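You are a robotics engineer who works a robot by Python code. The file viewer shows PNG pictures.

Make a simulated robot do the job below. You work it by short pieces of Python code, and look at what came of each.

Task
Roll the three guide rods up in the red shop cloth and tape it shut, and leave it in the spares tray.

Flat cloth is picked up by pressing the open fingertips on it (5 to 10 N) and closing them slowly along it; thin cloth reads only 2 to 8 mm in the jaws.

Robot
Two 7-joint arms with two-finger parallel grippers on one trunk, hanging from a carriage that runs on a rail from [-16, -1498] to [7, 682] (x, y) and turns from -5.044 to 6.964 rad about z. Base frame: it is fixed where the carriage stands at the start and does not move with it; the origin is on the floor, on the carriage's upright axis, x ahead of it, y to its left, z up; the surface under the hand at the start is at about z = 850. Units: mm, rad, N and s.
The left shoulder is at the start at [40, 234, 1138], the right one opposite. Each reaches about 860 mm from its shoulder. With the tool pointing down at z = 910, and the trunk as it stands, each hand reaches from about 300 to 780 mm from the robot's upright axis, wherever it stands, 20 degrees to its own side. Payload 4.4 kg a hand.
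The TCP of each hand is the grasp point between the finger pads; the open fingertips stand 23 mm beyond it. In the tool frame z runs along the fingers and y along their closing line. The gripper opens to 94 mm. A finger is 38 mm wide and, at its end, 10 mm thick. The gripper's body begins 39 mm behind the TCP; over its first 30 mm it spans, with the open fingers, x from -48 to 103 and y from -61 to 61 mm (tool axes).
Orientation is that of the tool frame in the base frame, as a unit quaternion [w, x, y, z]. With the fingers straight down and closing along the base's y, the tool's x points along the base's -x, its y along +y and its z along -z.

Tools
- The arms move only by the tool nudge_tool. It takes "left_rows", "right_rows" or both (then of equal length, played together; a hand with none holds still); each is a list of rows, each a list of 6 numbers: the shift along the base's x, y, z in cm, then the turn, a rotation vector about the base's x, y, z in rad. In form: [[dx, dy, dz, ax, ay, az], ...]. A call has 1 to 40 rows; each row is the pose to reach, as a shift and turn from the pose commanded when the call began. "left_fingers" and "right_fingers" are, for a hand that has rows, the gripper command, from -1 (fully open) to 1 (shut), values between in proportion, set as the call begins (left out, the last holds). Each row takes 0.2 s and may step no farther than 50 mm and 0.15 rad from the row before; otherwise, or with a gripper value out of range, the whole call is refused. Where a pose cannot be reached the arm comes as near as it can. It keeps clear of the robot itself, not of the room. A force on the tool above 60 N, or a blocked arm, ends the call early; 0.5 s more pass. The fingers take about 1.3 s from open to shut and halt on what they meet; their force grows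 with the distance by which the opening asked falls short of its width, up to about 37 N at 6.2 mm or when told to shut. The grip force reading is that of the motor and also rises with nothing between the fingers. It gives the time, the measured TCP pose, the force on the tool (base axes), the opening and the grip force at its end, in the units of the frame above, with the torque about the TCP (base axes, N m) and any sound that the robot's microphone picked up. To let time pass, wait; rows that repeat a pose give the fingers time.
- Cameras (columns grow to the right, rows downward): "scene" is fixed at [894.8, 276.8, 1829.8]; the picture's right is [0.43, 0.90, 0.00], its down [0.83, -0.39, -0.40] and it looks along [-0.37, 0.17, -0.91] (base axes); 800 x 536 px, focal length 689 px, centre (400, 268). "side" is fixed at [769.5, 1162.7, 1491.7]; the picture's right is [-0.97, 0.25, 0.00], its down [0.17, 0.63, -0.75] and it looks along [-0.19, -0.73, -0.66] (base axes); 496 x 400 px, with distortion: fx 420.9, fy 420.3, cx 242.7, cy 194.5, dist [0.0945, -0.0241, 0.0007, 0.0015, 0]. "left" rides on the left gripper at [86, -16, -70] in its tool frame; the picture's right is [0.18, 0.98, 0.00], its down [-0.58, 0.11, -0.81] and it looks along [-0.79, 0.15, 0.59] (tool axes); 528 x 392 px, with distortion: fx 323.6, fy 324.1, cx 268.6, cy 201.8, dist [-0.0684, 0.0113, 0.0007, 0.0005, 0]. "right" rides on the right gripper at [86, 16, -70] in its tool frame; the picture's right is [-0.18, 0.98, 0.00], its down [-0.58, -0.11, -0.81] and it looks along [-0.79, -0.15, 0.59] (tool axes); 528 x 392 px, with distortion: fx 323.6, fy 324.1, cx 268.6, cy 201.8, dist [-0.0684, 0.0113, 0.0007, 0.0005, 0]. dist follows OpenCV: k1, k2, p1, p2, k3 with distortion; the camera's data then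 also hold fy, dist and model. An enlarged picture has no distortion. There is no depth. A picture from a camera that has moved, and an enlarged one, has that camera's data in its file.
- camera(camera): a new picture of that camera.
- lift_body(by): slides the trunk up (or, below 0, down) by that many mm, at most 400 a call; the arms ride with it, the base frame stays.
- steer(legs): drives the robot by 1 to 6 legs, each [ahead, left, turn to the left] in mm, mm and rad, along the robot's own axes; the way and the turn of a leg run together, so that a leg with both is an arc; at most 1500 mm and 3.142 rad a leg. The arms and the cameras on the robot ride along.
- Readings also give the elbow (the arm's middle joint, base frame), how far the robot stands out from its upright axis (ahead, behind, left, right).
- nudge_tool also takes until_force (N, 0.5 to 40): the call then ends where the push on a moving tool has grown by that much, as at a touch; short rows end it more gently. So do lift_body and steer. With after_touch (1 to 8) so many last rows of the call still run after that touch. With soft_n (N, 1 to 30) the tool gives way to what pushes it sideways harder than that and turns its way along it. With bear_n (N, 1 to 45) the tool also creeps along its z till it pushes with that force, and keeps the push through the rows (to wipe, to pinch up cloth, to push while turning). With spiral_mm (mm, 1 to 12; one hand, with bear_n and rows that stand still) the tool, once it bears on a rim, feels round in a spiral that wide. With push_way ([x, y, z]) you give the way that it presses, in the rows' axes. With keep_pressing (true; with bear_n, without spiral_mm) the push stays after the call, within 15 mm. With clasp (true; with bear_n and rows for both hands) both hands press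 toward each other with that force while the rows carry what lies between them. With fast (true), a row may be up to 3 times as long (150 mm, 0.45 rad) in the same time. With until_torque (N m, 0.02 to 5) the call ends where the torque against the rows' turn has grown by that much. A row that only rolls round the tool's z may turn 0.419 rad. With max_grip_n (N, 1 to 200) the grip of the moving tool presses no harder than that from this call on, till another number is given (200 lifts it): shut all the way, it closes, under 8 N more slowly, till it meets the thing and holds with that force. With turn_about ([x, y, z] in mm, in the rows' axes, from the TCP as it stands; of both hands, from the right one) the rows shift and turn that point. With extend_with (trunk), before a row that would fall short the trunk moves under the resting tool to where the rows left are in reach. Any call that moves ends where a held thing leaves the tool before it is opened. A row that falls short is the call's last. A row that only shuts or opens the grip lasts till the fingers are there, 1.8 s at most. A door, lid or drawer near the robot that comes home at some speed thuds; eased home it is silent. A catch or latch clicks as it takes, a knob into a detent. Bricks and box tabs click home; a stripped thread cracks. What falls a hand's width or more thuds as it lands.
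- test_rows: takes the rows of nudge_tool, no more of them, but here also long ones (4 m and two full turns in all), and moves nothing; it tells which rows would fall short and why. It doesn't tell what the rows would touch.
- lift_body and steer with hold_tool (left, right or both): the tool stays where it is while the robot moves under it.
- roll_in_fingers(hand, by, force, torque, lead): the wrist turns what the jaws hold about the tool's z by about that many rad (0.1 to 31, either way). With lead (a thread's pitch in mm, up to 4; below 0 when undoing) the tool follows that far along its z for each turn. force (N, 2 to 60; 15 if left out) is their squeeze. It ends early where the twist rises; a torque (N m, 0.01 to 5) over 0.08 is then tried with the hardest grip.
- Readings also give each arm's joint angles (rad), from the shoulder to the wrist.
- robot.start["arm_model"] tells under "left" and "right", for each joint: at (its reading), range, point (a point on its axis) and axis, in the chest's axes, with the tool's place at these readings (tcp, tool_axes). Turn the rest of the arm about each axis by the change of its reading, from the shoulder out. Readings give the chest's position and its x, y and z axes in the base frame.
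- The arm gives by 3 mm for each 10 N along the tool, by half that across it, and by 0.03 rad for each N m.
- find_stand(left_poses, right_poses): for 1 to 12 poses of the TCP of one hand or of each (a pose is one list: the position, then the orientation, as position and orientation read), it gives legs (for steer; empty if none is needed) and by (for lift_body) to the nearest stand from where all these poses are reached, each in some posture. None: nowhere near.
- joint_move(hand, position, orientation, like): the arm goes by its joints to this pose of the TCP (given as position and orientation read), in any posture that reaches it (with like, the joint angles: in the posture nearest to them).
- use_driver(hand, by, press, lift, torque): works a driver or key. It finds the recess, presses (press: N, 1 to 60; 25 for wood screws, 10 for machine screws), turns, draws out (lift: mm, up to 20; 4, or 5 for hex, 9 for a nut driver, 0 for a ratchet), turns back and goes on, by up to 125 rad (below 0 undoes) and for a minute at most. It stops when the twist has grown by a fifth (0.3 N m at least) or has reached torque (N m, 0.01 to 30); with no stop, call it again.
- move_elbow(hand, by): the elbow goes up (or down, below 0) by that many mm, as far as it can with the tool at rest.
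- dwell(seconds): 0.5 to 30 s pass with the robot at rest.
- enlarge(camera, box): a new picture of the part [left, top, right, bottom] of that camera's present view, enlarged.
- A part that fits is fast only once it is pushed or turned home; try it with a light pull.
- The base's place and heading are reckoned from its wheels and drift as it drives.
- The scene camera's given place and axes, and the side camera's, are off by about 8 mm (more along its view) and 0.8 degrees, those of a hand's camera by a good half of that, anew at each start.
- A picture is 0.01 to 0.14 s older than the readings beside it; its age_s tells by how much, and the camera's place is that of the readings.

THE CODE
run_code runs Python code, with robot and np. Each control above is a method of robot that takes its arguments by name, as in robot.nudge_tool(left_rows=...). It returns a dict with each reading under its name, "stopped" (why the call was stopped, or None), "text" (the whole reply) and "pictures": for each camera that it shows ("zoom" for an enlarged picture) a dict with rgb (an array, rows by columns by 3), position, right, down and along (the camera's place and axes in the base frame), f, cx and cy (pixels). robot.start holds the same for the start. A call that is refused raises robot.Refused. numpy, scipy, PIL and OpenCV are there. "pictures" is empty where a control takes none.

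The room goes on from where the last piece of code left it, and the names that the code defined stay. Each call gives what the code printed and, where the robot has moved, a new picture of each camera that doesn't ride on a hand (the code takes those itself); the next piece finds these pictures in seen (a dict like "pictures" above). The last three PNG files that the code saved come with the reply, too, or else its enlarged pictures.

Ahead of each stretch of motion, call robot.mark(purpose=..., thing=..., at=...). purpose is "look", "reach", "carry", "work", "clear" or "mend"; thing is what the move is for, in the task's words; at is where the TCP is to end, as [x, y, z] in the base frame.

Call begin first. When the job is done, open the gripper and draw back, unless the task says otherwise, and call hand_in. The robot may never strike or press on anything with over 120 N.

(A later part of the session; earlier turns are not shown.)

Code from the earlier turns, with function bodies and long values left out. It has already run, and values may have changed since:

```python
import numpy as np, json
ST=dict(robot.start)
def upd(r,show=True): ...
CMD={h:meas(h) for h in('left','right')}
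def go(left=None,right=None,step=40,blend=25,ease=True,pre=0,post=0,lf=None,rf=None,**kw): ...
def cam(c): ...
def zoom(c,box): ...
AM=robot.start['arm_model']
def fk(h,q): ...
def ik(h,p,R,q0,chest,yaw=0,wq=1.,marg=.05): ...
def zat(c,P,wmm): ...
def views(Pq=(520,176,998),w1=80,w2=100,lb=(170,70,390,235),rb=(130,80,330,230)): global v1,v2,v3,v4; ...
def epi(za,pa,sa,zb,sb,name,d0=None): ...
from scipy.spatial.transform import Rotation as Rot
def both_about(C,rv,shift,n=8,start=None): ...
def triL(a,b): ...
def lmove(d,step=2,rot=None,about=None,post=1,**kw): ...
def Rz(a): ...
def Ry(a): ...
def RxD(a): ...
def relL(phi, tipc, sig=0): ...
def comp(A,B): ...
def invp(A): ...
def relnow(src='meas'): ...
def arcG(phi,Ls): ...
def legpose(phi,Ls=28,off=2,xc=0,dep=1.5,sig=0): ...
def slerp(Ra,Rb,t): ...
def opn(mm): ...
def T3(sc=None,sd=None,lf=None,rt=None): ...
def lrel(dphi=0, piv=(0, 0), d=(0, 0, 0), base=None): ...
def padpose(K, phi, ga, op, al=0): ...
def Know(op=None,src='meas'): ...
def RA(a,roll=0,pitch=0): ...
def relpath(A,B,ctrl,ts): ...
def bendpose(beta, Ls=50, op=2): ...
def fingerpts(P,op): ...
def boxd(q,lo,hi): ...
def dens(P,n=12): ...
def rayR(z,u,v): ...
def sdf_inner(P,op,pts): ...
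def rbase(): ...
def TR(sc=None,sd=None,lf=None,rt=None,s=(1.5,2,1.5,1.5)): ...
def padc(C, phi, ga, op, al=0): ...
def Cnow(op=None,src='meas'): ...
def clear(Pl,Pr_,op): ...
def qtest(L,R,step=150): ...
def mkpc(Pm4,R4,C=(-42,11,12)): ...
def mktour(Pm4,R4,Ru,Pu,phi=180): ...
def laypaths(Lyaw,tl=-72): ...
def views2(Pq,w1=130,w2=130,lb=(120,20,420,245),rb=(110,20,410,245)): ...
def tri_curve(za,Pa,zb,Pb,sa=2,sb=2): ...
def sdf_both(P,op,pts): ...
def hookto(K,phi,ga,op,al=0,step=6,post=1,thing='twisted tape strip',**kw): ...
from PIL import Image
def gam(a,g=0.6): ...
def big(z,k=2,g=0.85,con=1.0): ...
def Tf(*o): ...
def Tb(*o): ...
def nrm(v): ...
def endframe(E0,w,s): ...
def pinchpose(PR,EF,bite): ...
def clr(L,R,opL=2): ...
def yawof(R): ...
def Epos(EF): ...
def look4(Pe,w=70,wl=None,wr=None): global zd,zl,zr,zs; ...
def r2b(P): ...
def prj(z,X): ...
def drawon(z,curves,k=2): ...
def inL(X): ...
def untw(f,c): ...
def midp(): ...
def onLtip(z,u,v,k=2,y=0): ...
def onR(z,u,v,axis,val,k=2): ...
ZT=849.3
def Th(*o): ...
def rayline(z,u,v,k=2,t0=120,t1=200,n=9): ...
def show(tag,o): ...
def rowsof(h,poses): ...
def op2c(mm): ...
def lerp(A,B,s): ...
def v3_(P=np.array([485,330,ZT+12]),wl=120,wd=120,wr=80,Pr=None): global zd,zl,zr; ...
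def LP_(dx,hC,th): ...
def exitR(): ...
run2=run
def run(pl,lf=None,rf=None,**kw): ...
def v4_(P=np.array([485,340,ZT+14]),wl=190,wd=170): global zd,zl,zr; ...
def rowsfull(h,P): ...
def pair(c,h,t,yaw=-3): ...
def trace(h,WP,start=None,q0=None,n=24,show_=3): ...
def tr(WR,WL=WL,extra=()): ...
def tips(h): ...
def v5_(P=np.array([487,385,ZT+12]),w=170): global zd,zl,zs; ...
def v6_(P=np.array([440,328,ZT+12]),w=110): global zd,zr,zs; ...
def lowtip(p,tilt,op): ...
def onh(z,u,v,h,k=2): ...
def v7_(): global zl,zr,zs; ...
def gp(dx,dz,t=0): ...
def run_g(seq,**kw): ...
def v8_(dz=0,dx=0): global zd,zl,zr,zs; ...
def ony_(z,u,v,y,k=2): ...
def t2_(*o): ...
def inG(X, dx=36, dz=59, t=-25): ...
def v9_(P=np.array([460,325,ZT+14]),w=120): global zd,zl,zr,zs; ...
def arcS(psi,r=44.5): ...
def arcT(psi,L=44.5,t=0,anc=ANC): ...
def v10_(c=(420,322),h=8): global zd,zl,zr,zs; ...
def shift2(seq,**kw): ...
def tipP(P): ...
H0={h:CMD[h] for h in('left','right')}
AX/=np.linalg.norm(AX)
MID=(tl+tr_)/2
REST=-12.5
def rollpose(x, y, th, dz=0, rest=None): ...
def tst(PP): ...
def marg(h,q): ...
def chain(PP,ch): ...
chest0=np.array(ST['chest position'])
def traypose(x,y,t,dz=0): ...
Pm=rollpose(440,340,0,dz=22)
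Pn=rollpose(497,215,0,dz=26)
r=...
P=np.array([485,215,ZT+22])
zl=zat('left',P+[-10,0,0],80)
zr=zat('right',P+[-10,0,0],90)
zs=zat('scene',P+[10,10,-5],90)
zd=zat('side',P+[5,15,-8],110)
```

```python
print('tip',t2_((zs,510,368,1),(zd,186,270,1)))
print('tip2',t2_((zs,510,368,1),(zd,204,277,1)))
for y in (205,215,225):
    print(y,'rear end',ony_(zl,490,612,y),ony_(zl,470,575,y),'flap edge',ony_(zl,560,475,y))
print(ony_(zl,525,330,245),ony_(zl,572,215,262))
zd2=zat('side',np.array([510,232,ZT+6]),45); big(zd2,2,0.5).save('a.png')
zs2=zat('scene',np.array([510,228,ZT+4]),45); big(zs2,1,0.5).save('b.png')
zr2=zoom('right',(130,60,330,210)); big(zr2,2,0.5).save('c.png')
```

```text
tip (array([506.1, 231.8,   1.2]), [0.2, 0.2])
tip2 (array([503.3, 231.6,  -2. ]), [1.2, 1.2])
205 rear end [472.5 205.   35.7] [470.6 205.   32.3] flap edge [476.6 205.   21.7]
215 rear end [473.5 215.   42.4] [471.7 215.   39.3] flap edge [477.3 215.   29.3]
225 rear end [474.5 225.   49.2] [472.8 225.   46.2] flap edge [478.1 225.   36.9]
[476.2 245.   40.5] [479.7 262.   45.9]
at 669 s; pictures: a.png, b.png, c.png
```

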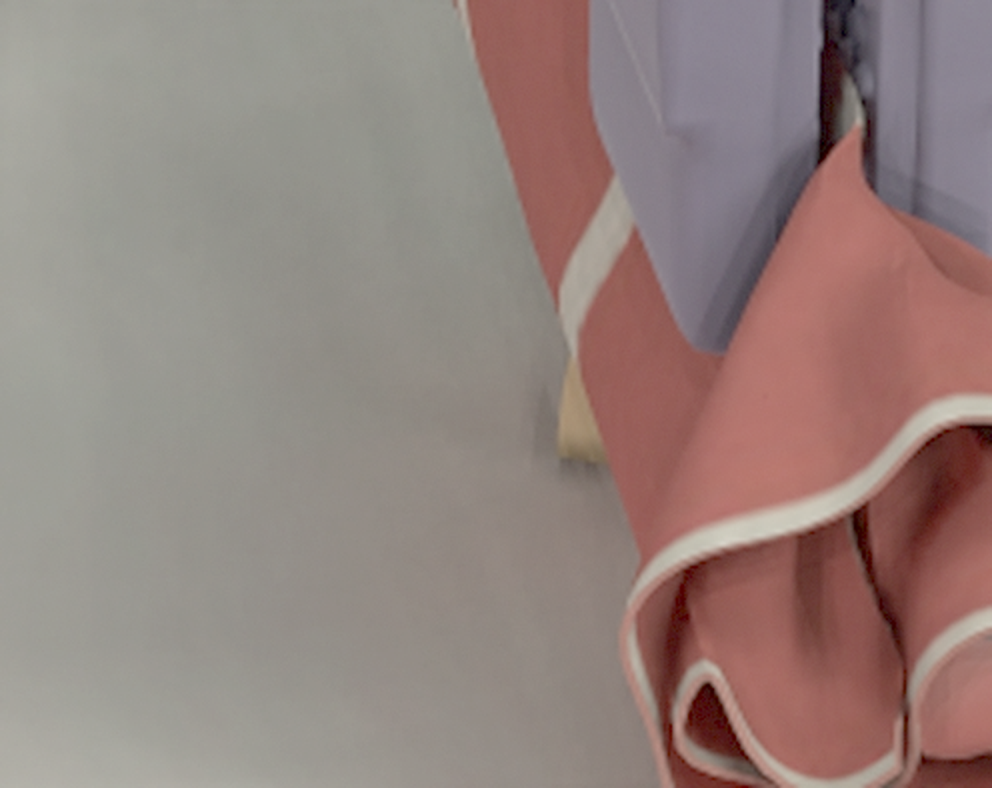

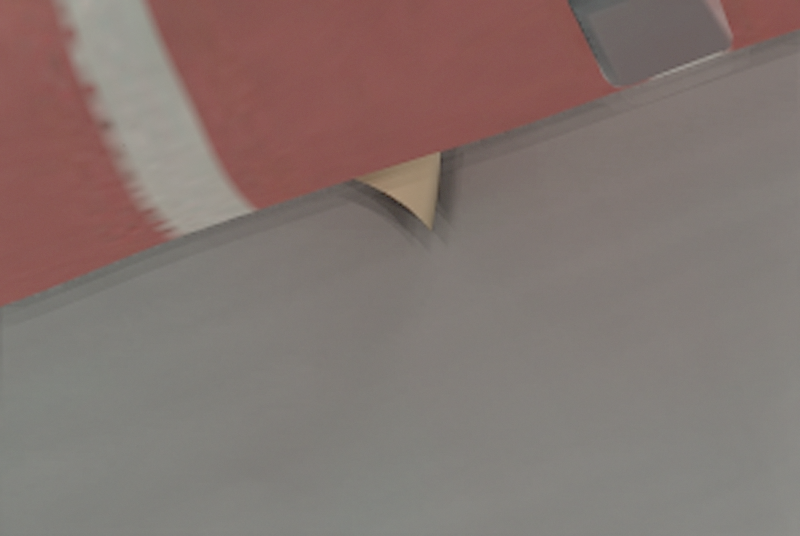

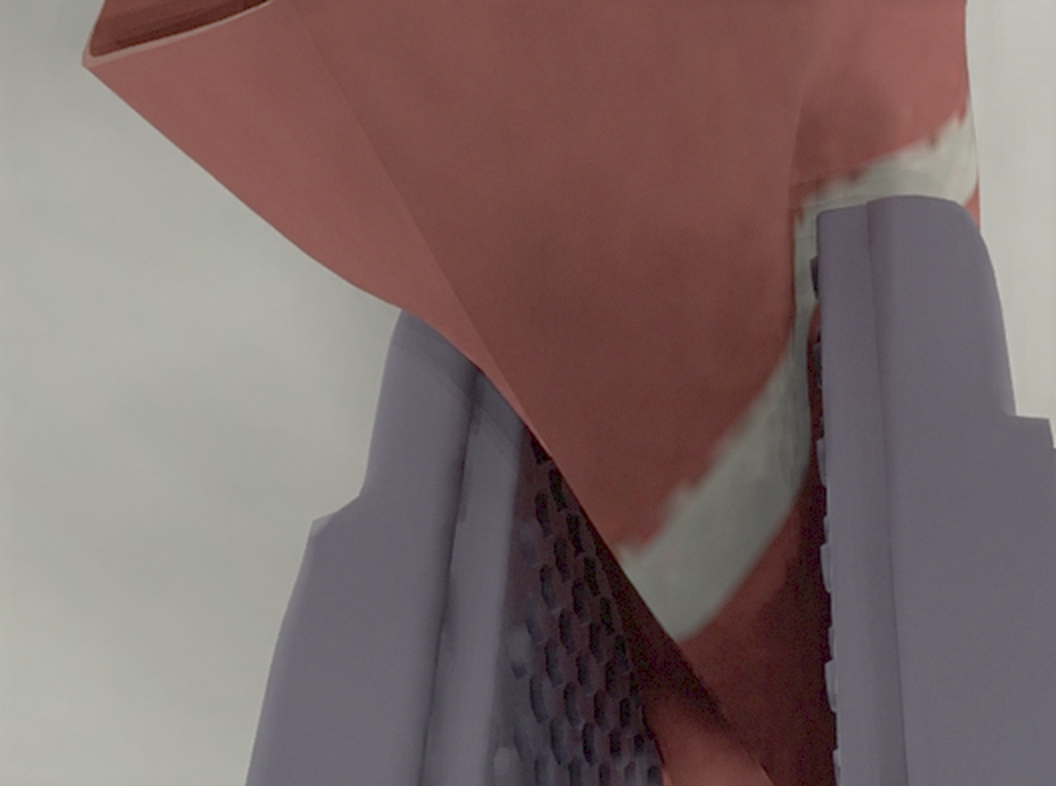

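```python
for h in('left','right'): pass
robot.mark(purpose='mend',thing='sweep the flap and tape under the rolled cloth',at=list(np.round(rollpose(470,225,0,dz=14)[0][0],0)))
PP=[rollpose(x,y,0,dz=z) for x,y,z in [(495,216,25),(491,218,23),(486,220,20.5),(481,222,18),(476,224,16),(472,225,14.5),(470,225,14)]]
def runP(PP,**kw):
    r=run2([p[0] for p in PP],[p[1] for p in PP],**kw); print(r.get('left_mean force'),r.get('right_mean force'),tips('left'),tips('right')); return r
r=runP(PP)
def v11_(P,w=90):
    global zl,zr,zs,zd
    P=np.array(P,float)+[0,0,ZT]
    zl=zat('left',P+[-25,0,8],90); zs=zat('scene',P,w); zd=zat('side',P,w)
    big(zl,2,0.7).save('a.png'); big(zs,1,0.55).save('b.png'); big(zd,2,0.55).save('c.png')
v11_((485,225,10))
```

```text
t 671.0 stopped None
  left [473.9, 291.6, 915.7] [0.001, 0.726, 0.687, 0.002] F [-1.1, 0.1, -4.5] T [0.04, 0.0, 0.07] open 3.3 g 37.3
  right [462.5, 158.1, 909.4] [-0.003, -0.685, 0.729, -0.004] F [0.3, 0.3, -2.3] T [0.06, -0.06, -0.21] open 16.3 g 21.6
None None [474.  291.6  43.4] [462.5 157.9  37.1]
at 671 s; pictures: scene, side, a.png, b.png, c.png
```

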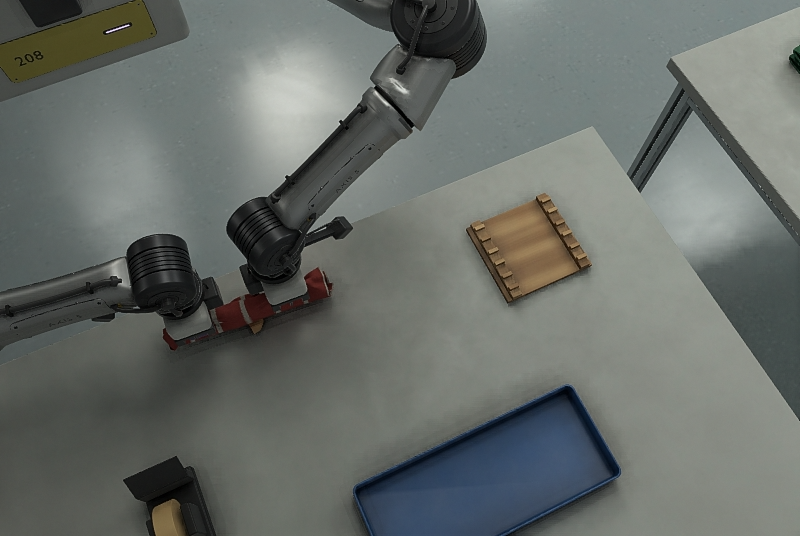

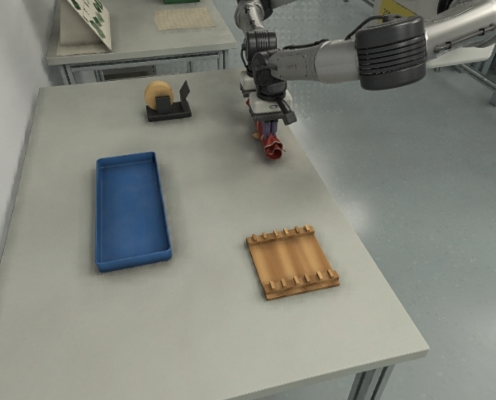

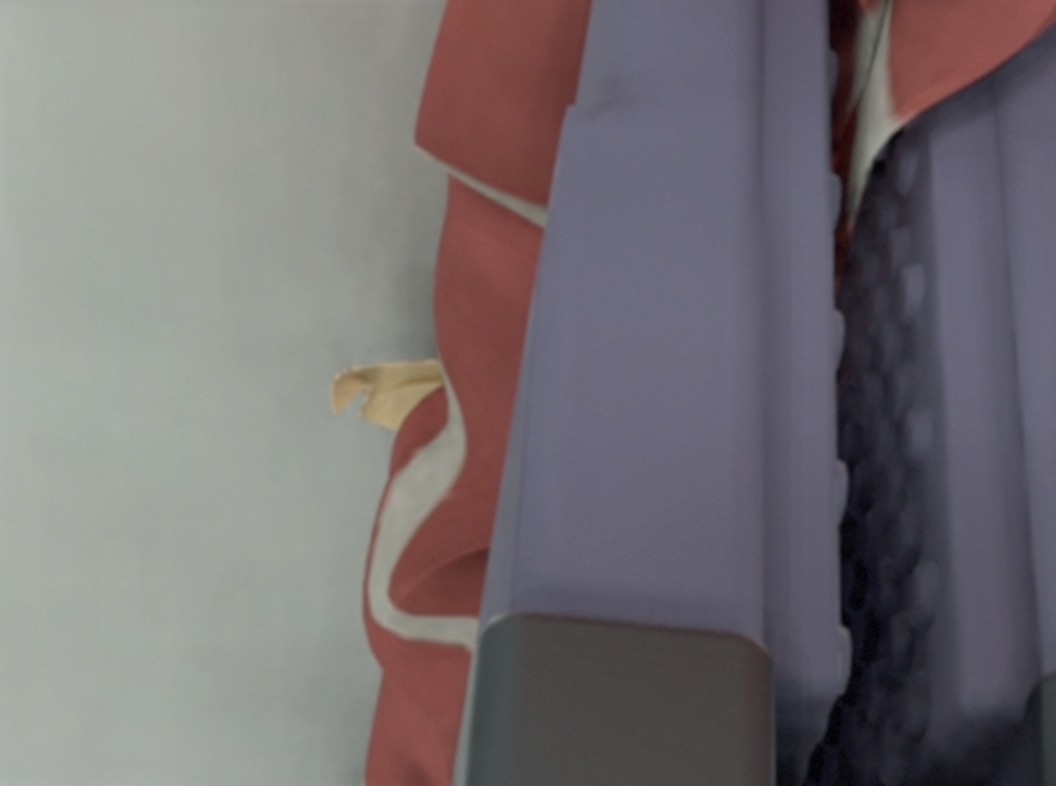

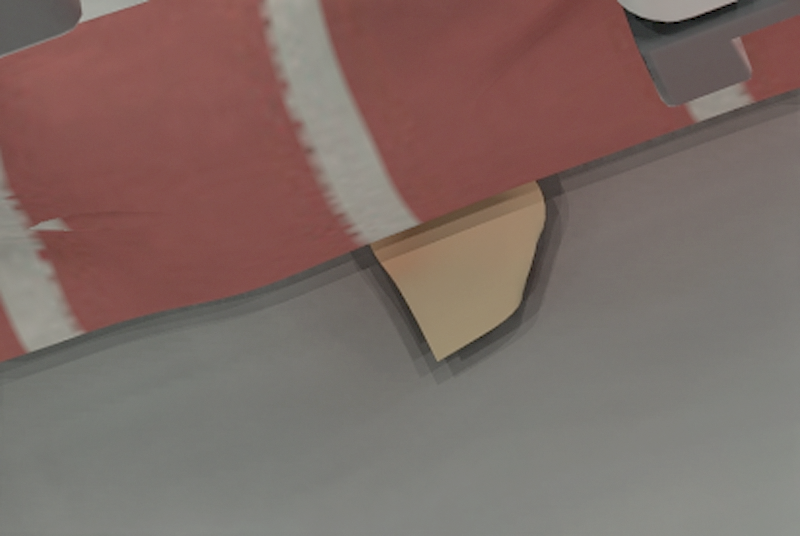

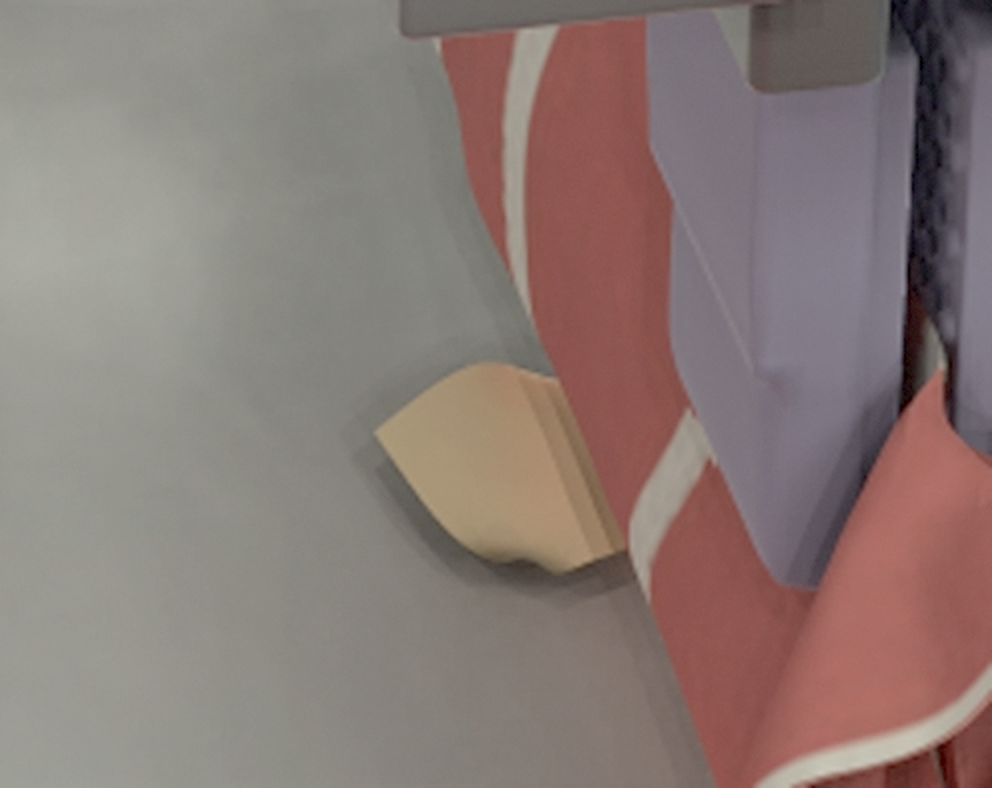

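```python
XR,YR=459,236
print('back',tst([rollpose(XR,YR,t) for t in (0,-20,-40,-50,-60,-70,-75)]))
print('fwd ',tst([rollpose(XR,YR,t) for t in (0,15,25,35,45,55)]))
robot.mark(purpose='work',thing='press the tape across the seam of the rolled cloth',at=list(np.round(rollpose(XR,YR,0)[0][0],0)))
PP=[rollpose(x,y,0,dz=z) for x,y,z in [(467.5,227.5,12),(464.5,230.5,10),(461.5,233.5,8),(459.5,235.5,6.2),(XR,YR,4.8),(XR,YR,3.5),(XR,YR,2.3),(XR,YR,1.2),(XR,YR,0.2),(XR,YR,0.2),(XR,YR,0.2)]]
r=runP(PP,until_force=9)
v11_((470,235,8))
```

```text
back every row is in reach
fwd  every row is in reach
t 673.6 stopped None
  left [464.2, 302.4, 905.2] [0.002, 0.727, 0.687, 0.001] F [-2.8, -1.2, 1.6] T [0.04, 0.06, 0.08] open 3.3 g 36.8
  right [453.2, 169.8, 898.5] [-0.003, -0.684, 0.73, -0.004] F [1.4, 1.2, 2.8] T [0.02, 0.01, -0.26] open 16.4 g 21.3
[-2.89, -1.62, 0.82] [0.66, 0.53, 2.19] [464.3 302.4  32.9] [453.2 169.6  26.2]
at 674 s; pictures: scene, side, a.png, b.png, c.png
```

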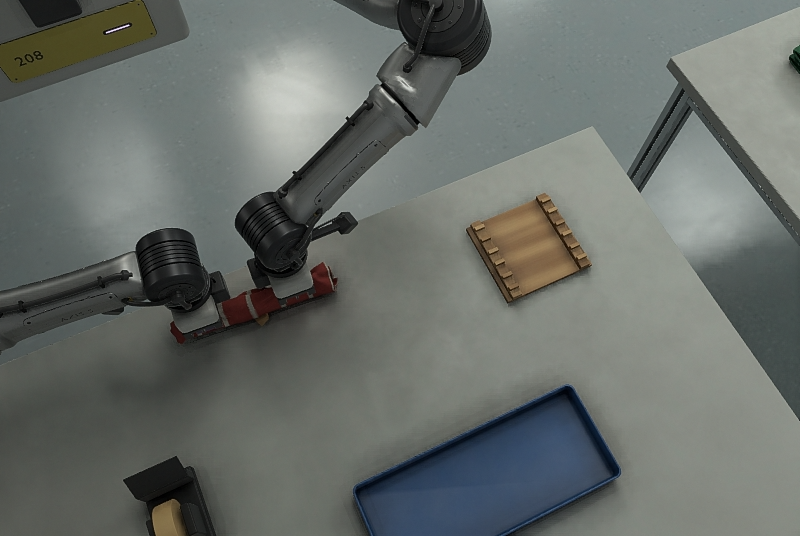

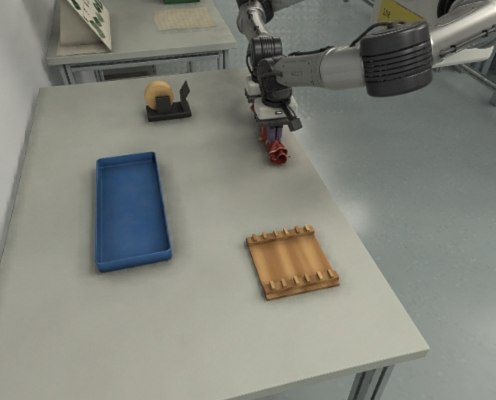

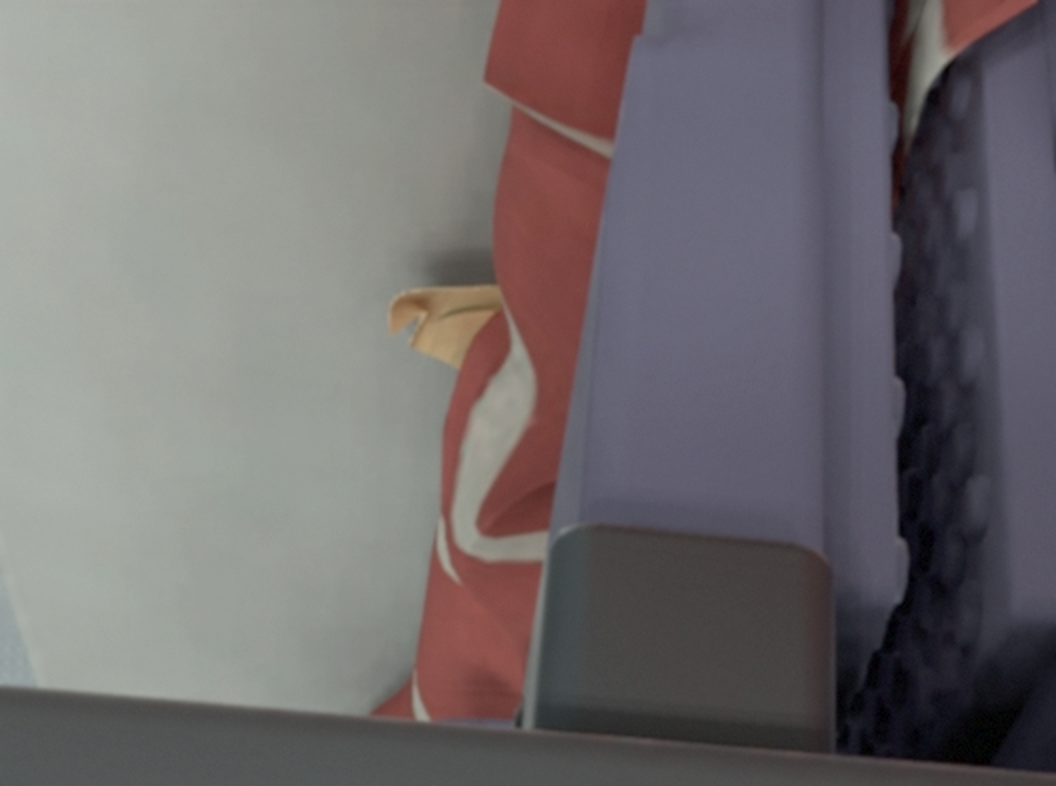

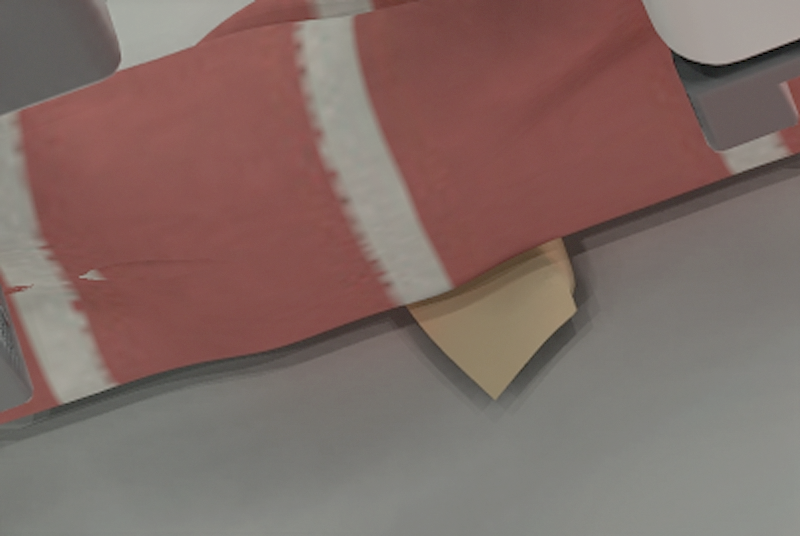

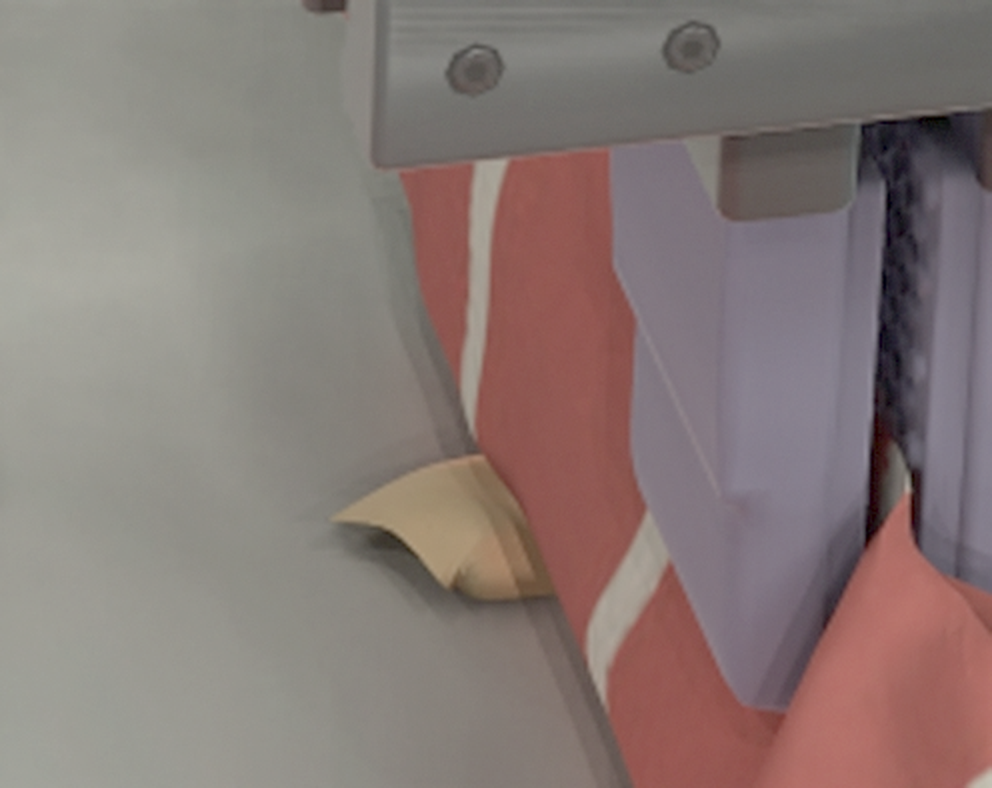

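```python
PP=[rollpose(XR,YR,t,dz=0.6) for t in (3,8,14,20,26,32,38,43,47,50,50,50)]
r=runP(PP,until_force=11)
v11_((480,235,8))
```

```text
t 676.3 stopped None
  left [508.7, 300.1, 894.4] [-0.312, 0.662, 0.618, -0.287] F [-1.8, -1.3, 3.0] T [0.08, 0.07, -0.03] open 2.5 g 36.9
  right [491.9, 167.4, 892.1] [-0.285, -0.623, 0.66, 0.308] F [1.5, 1.5, 1.8] T [0.04, 0.05, -0.14] open 6.5 g 20.5
[-2.32, -1.8, 3.21] [1.26, 1.75, 1.77] [491.1 301.4  30.4] [474.4 168.6  27.9]
at 676 s; pictures: scene, side, a.png, b.png, c.png
```

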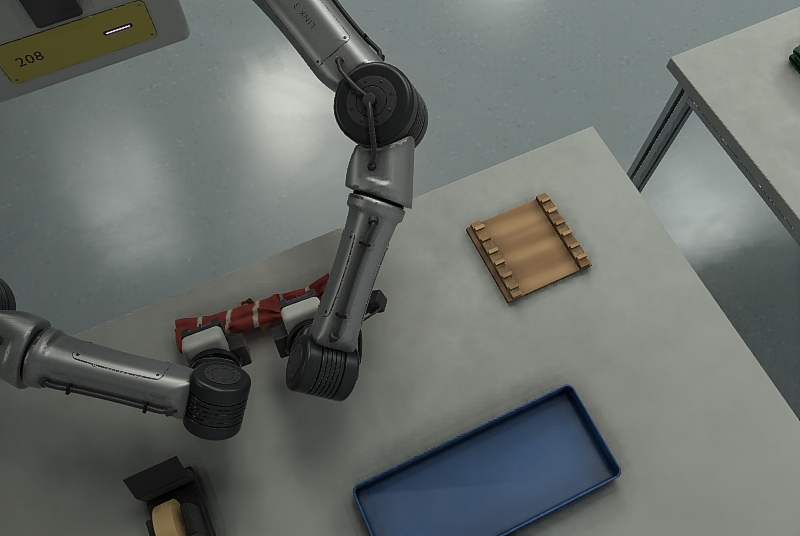

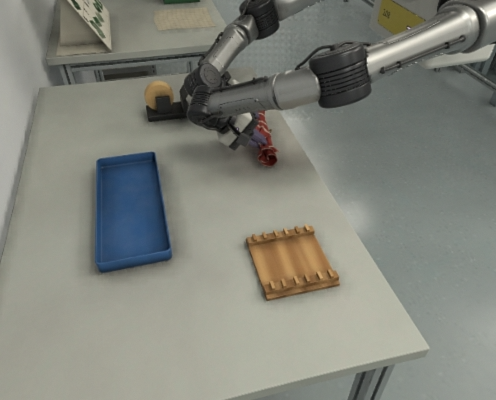

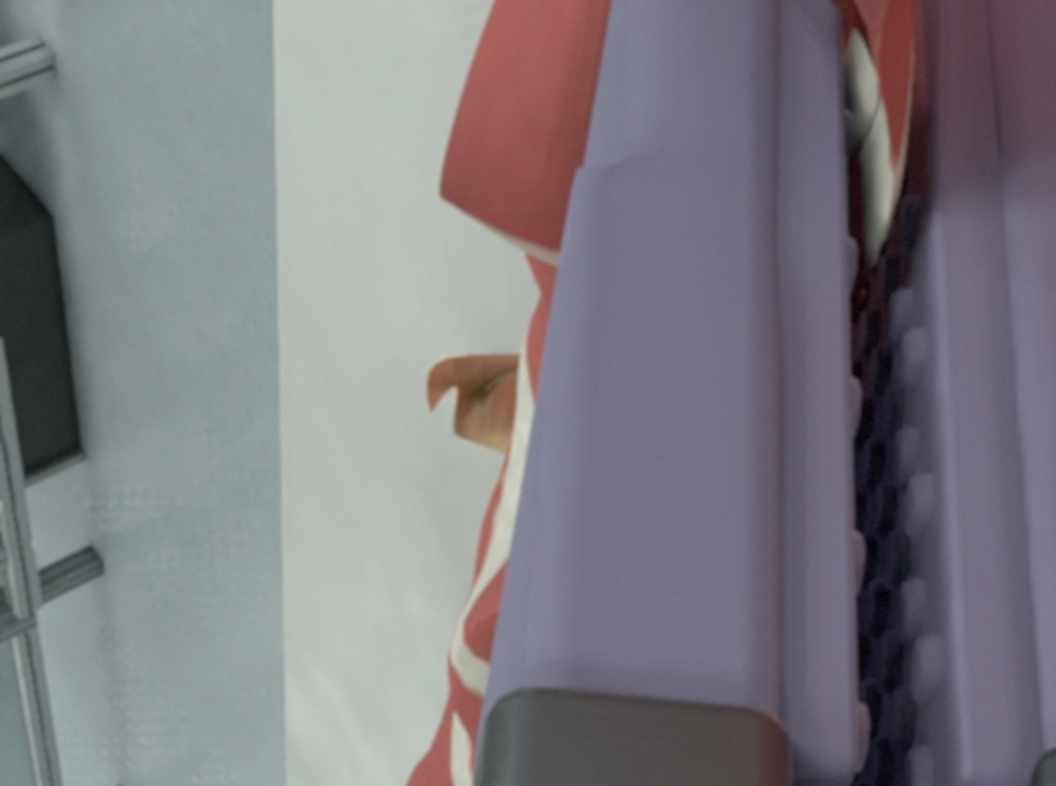

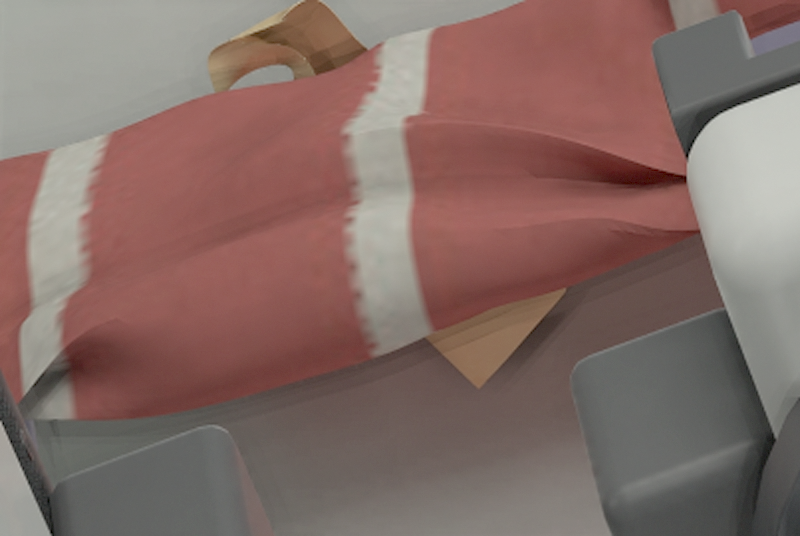

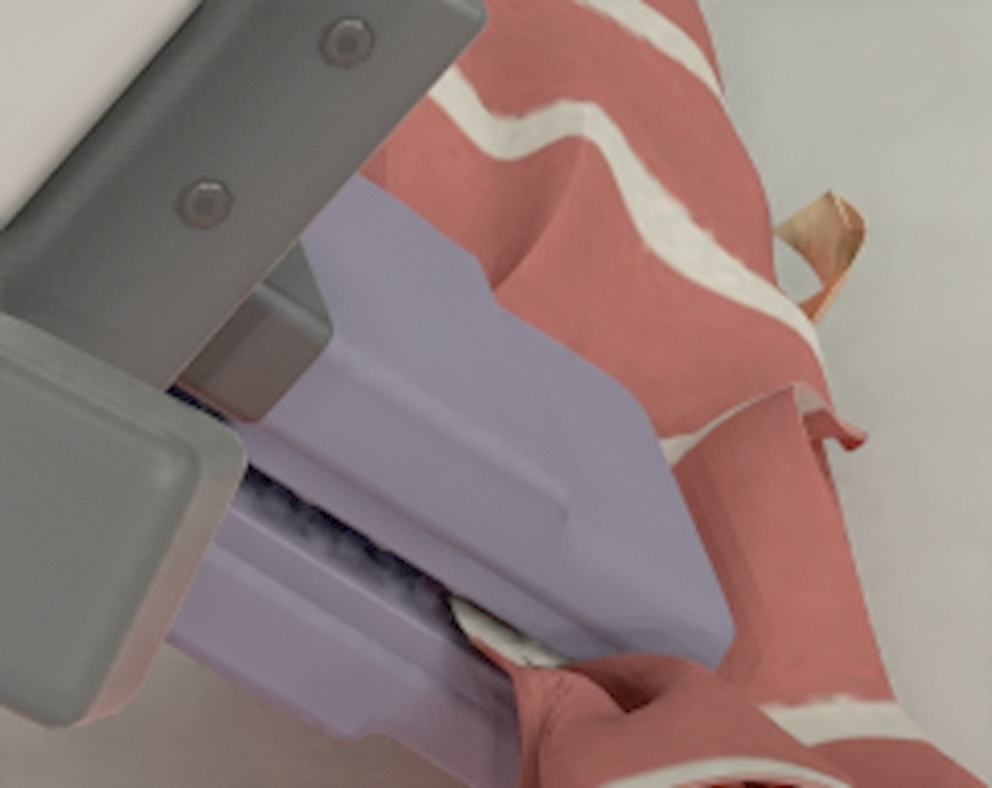

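```python
zd=zat('side',np.array([470,330,ZT+18]),150); big(zd,2,0.6).save('a.png')
zs=zat('scene',np.array([475,235,ZT+14]),300); big(zs,2,0.7).save('b.png')
zl=cam('left'); zr=cam('right')
Image.fromarray(np.hstack([np.array(big(zl,2))[:600,150:900],np.array(big(zr,2,0.6))[:600,150:900]])).save('c.png')
```

```text
at 676 s; pictures: a.png, b.png, c.png
```

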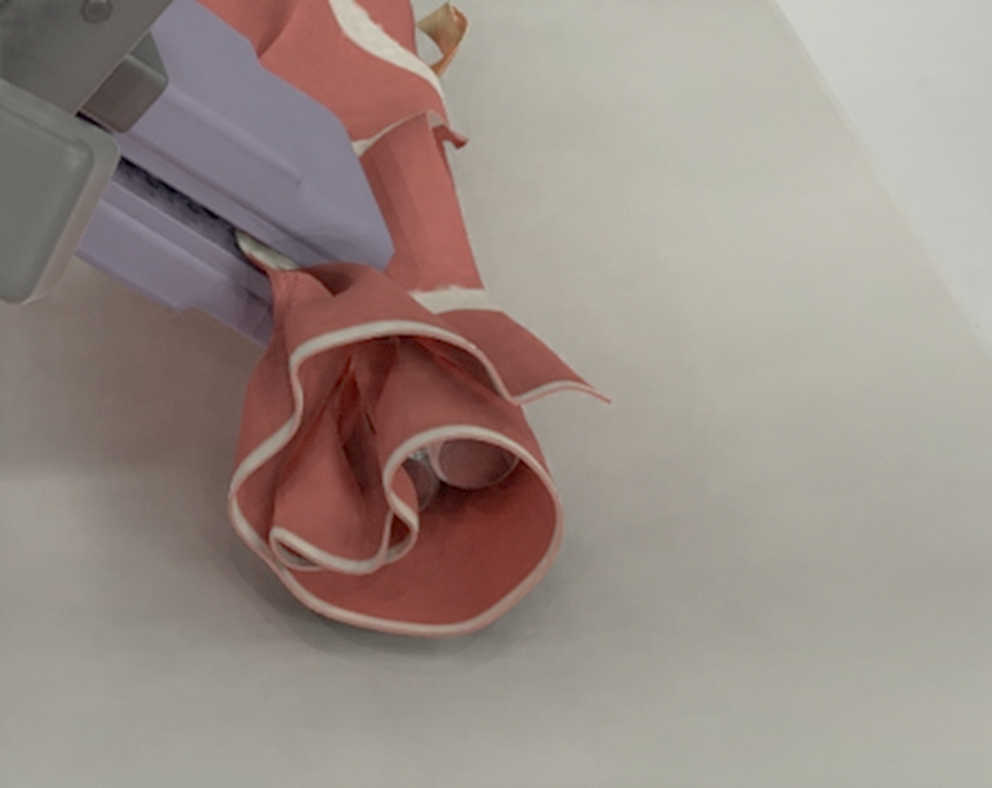

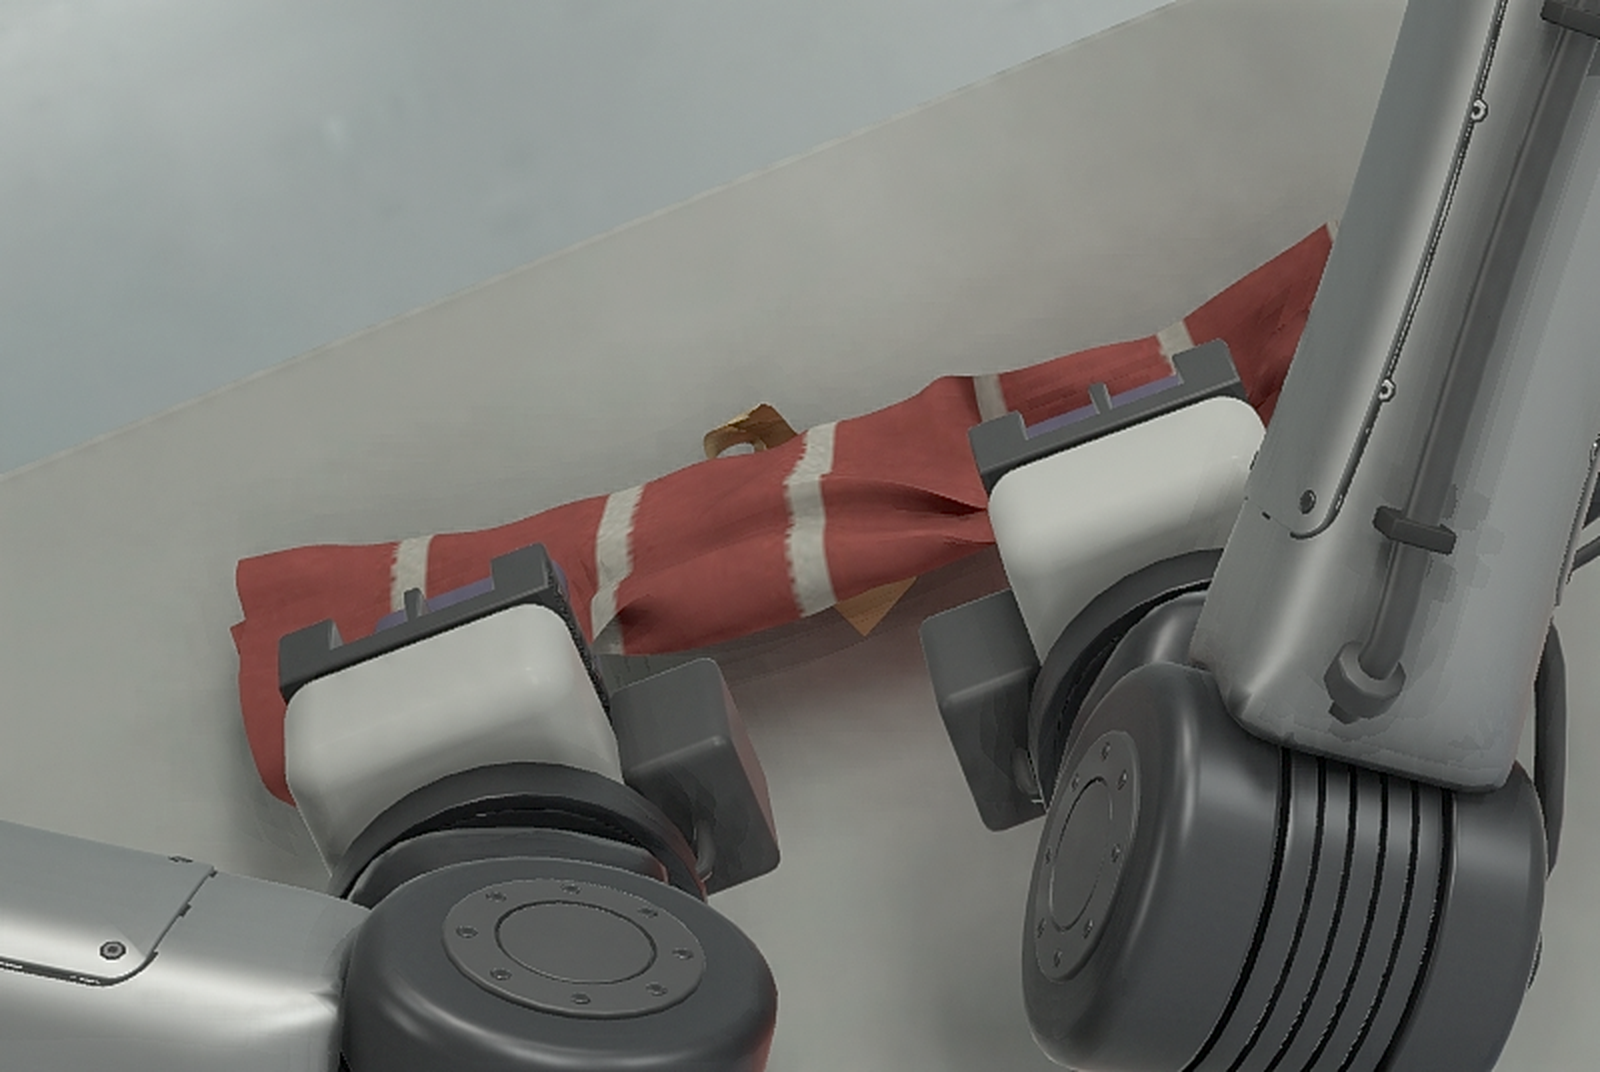

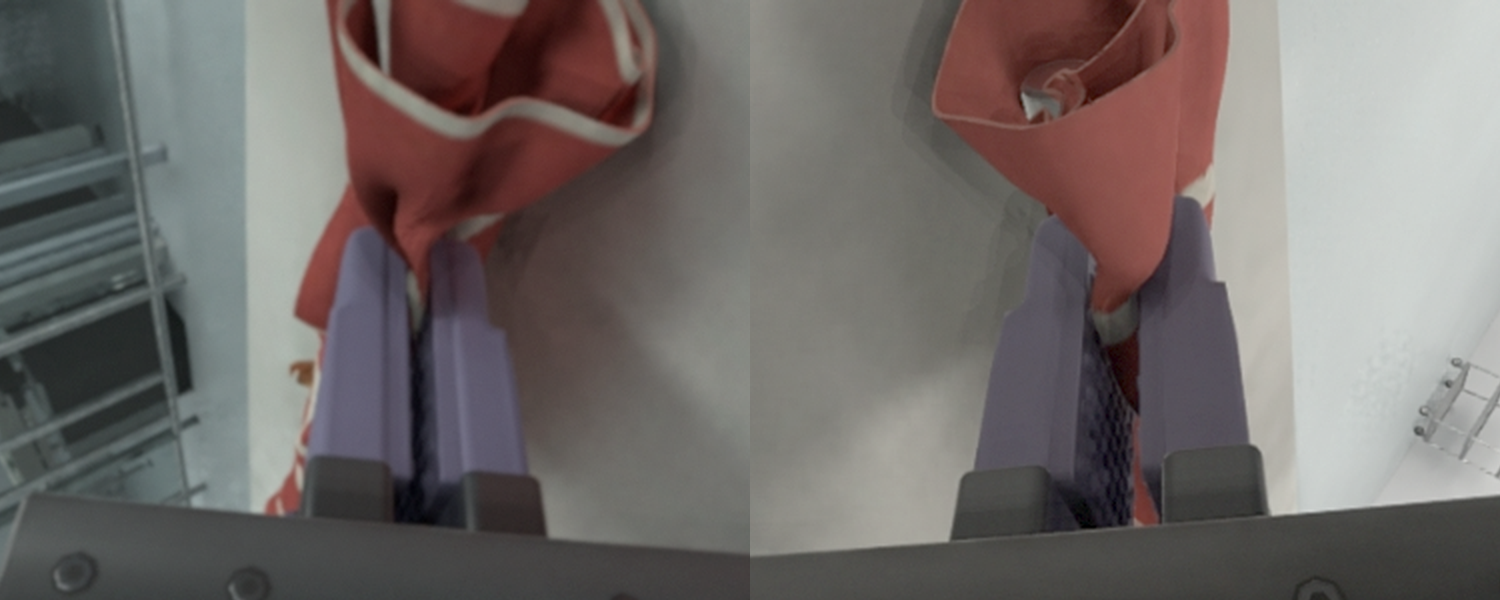

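```python
H00=dict(H0)
def setH(dl,dr):
    H0['left']=(H00['left'][0]+[-0.7*dl/1.0*0-0.6,-0.4,dl],H00['left'][1]); H0['right']=(H00['right'][0]+[0.4,0.4,dr],H00['right'][1])
PP=[]
for t,dl,dr in [(46,0.3,1),(40,0.6,2),(33,1,3.5),(26,1,5),(19,1,6),(12,1,6.5),(6,1,6.5),(0,1,6.5),(0,1,6.5),(0,1,6.5)]:
    setH(dl,dr); PP.append(rollpose(XR,YR,t,dz=0.6))
r=runP(PP,until_force=12,max_grip_n=40)
v11_((460,235,8))
```

```text
t 678.9 stopped None
  left [465.3, 302.5, 905.9] [0.0, 0.728, 0.685, 0.0] F [-1.5, -0.2, 1.5] T [-0.04, 0.09, -0.04] open 2.5 g 36.4
  right [453.9, 169.9, 904.0] [-0.001, -0.685, 0.729, -0.006] F [1.0, -0.1, -0.6] T [-0.07, 0.02, -0.09] open 4.3 g 36.8
[-0.45, 0.43, 0.95] [1.27, 0.38, -0.1] [465.3 302.5  33.6] [454.1 169.7  31.7]
at 679 s; pictures: scene, side, a.png, b.png, c.png
```

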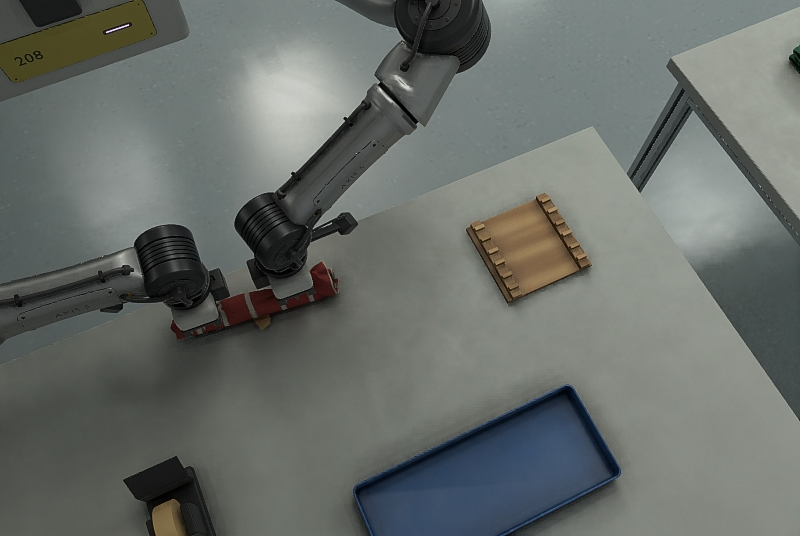

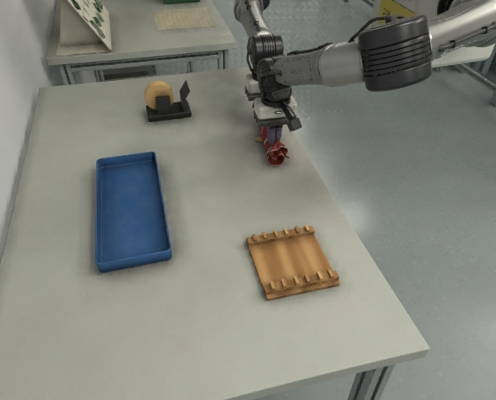

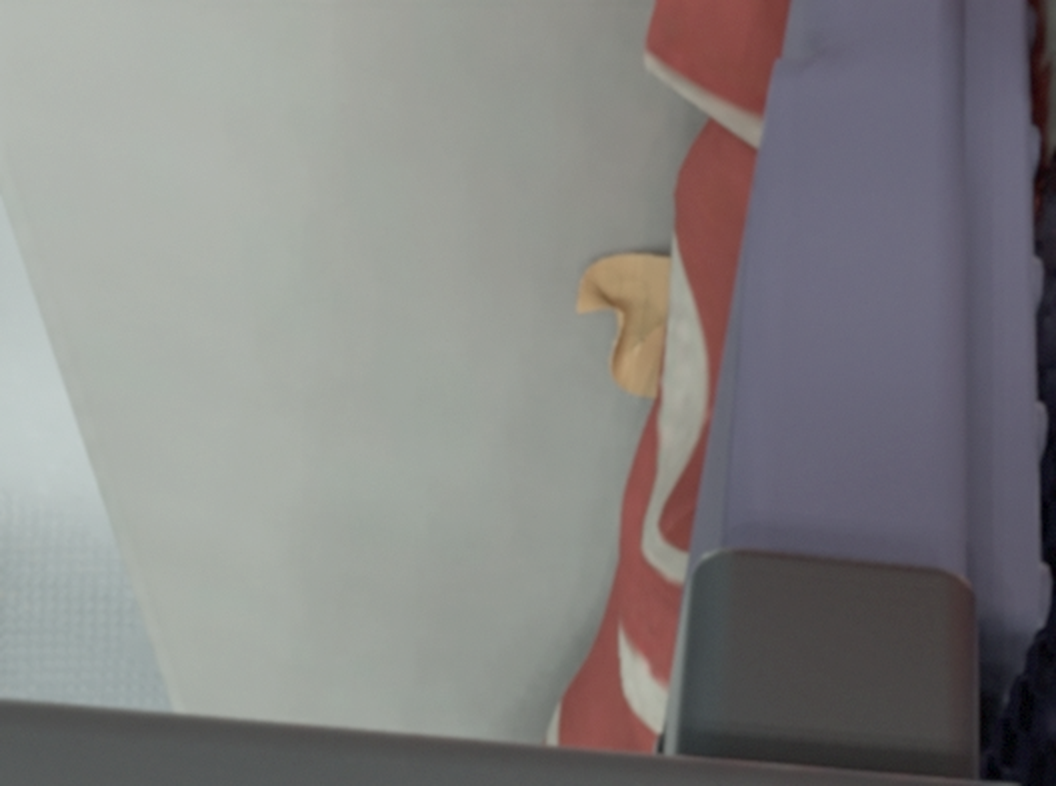

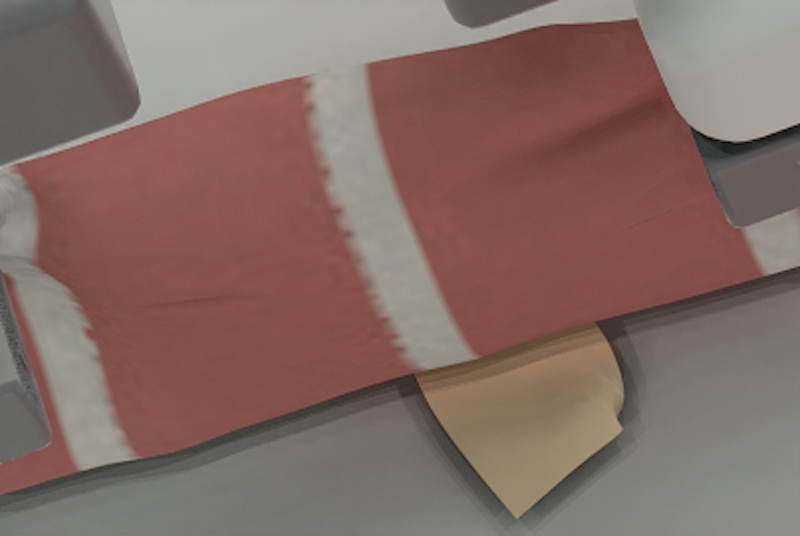

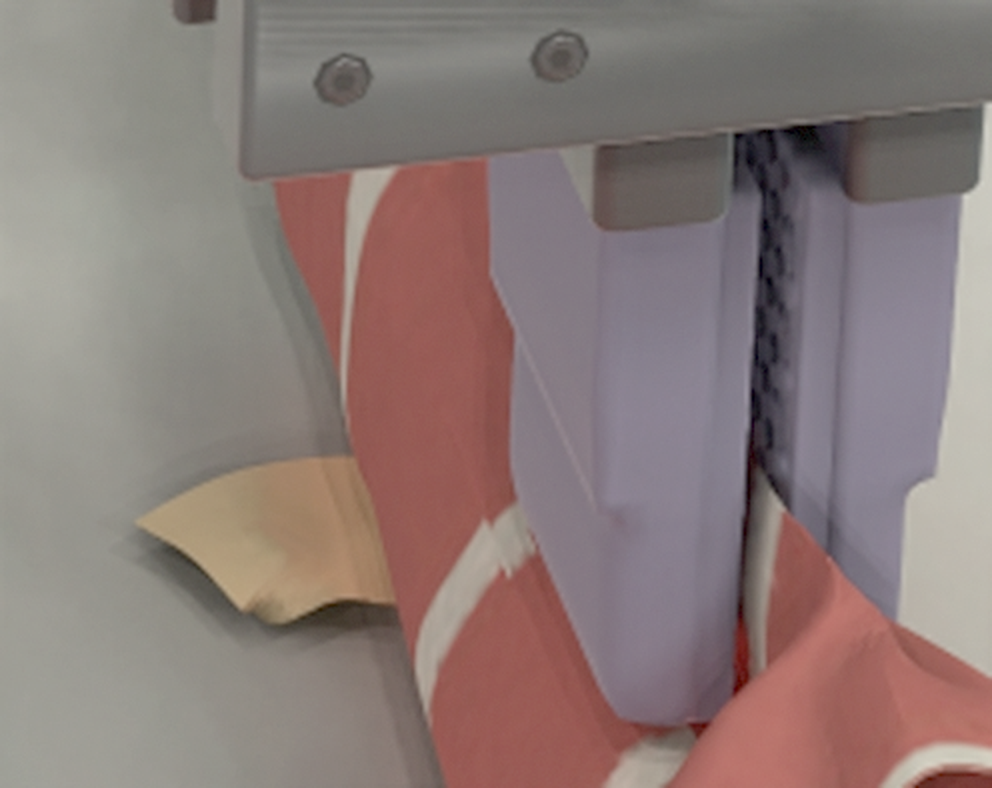

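```python
import inspect
v9_(np.array([459,240,ZT+10]),160)
print([ (np.round(p,1),) for p,R in rollpose(XR,YR,0,0.6)], CMD['left'][0],CMD['right'][0])
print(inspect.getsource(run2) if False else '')
```

```text
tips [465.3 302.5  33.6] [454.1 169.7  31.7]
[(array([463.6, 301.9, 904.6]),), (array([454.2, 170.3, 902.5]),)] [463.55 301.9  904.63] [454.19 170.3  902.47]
at 684 s; pictures: a.png, b.png, c.png
```

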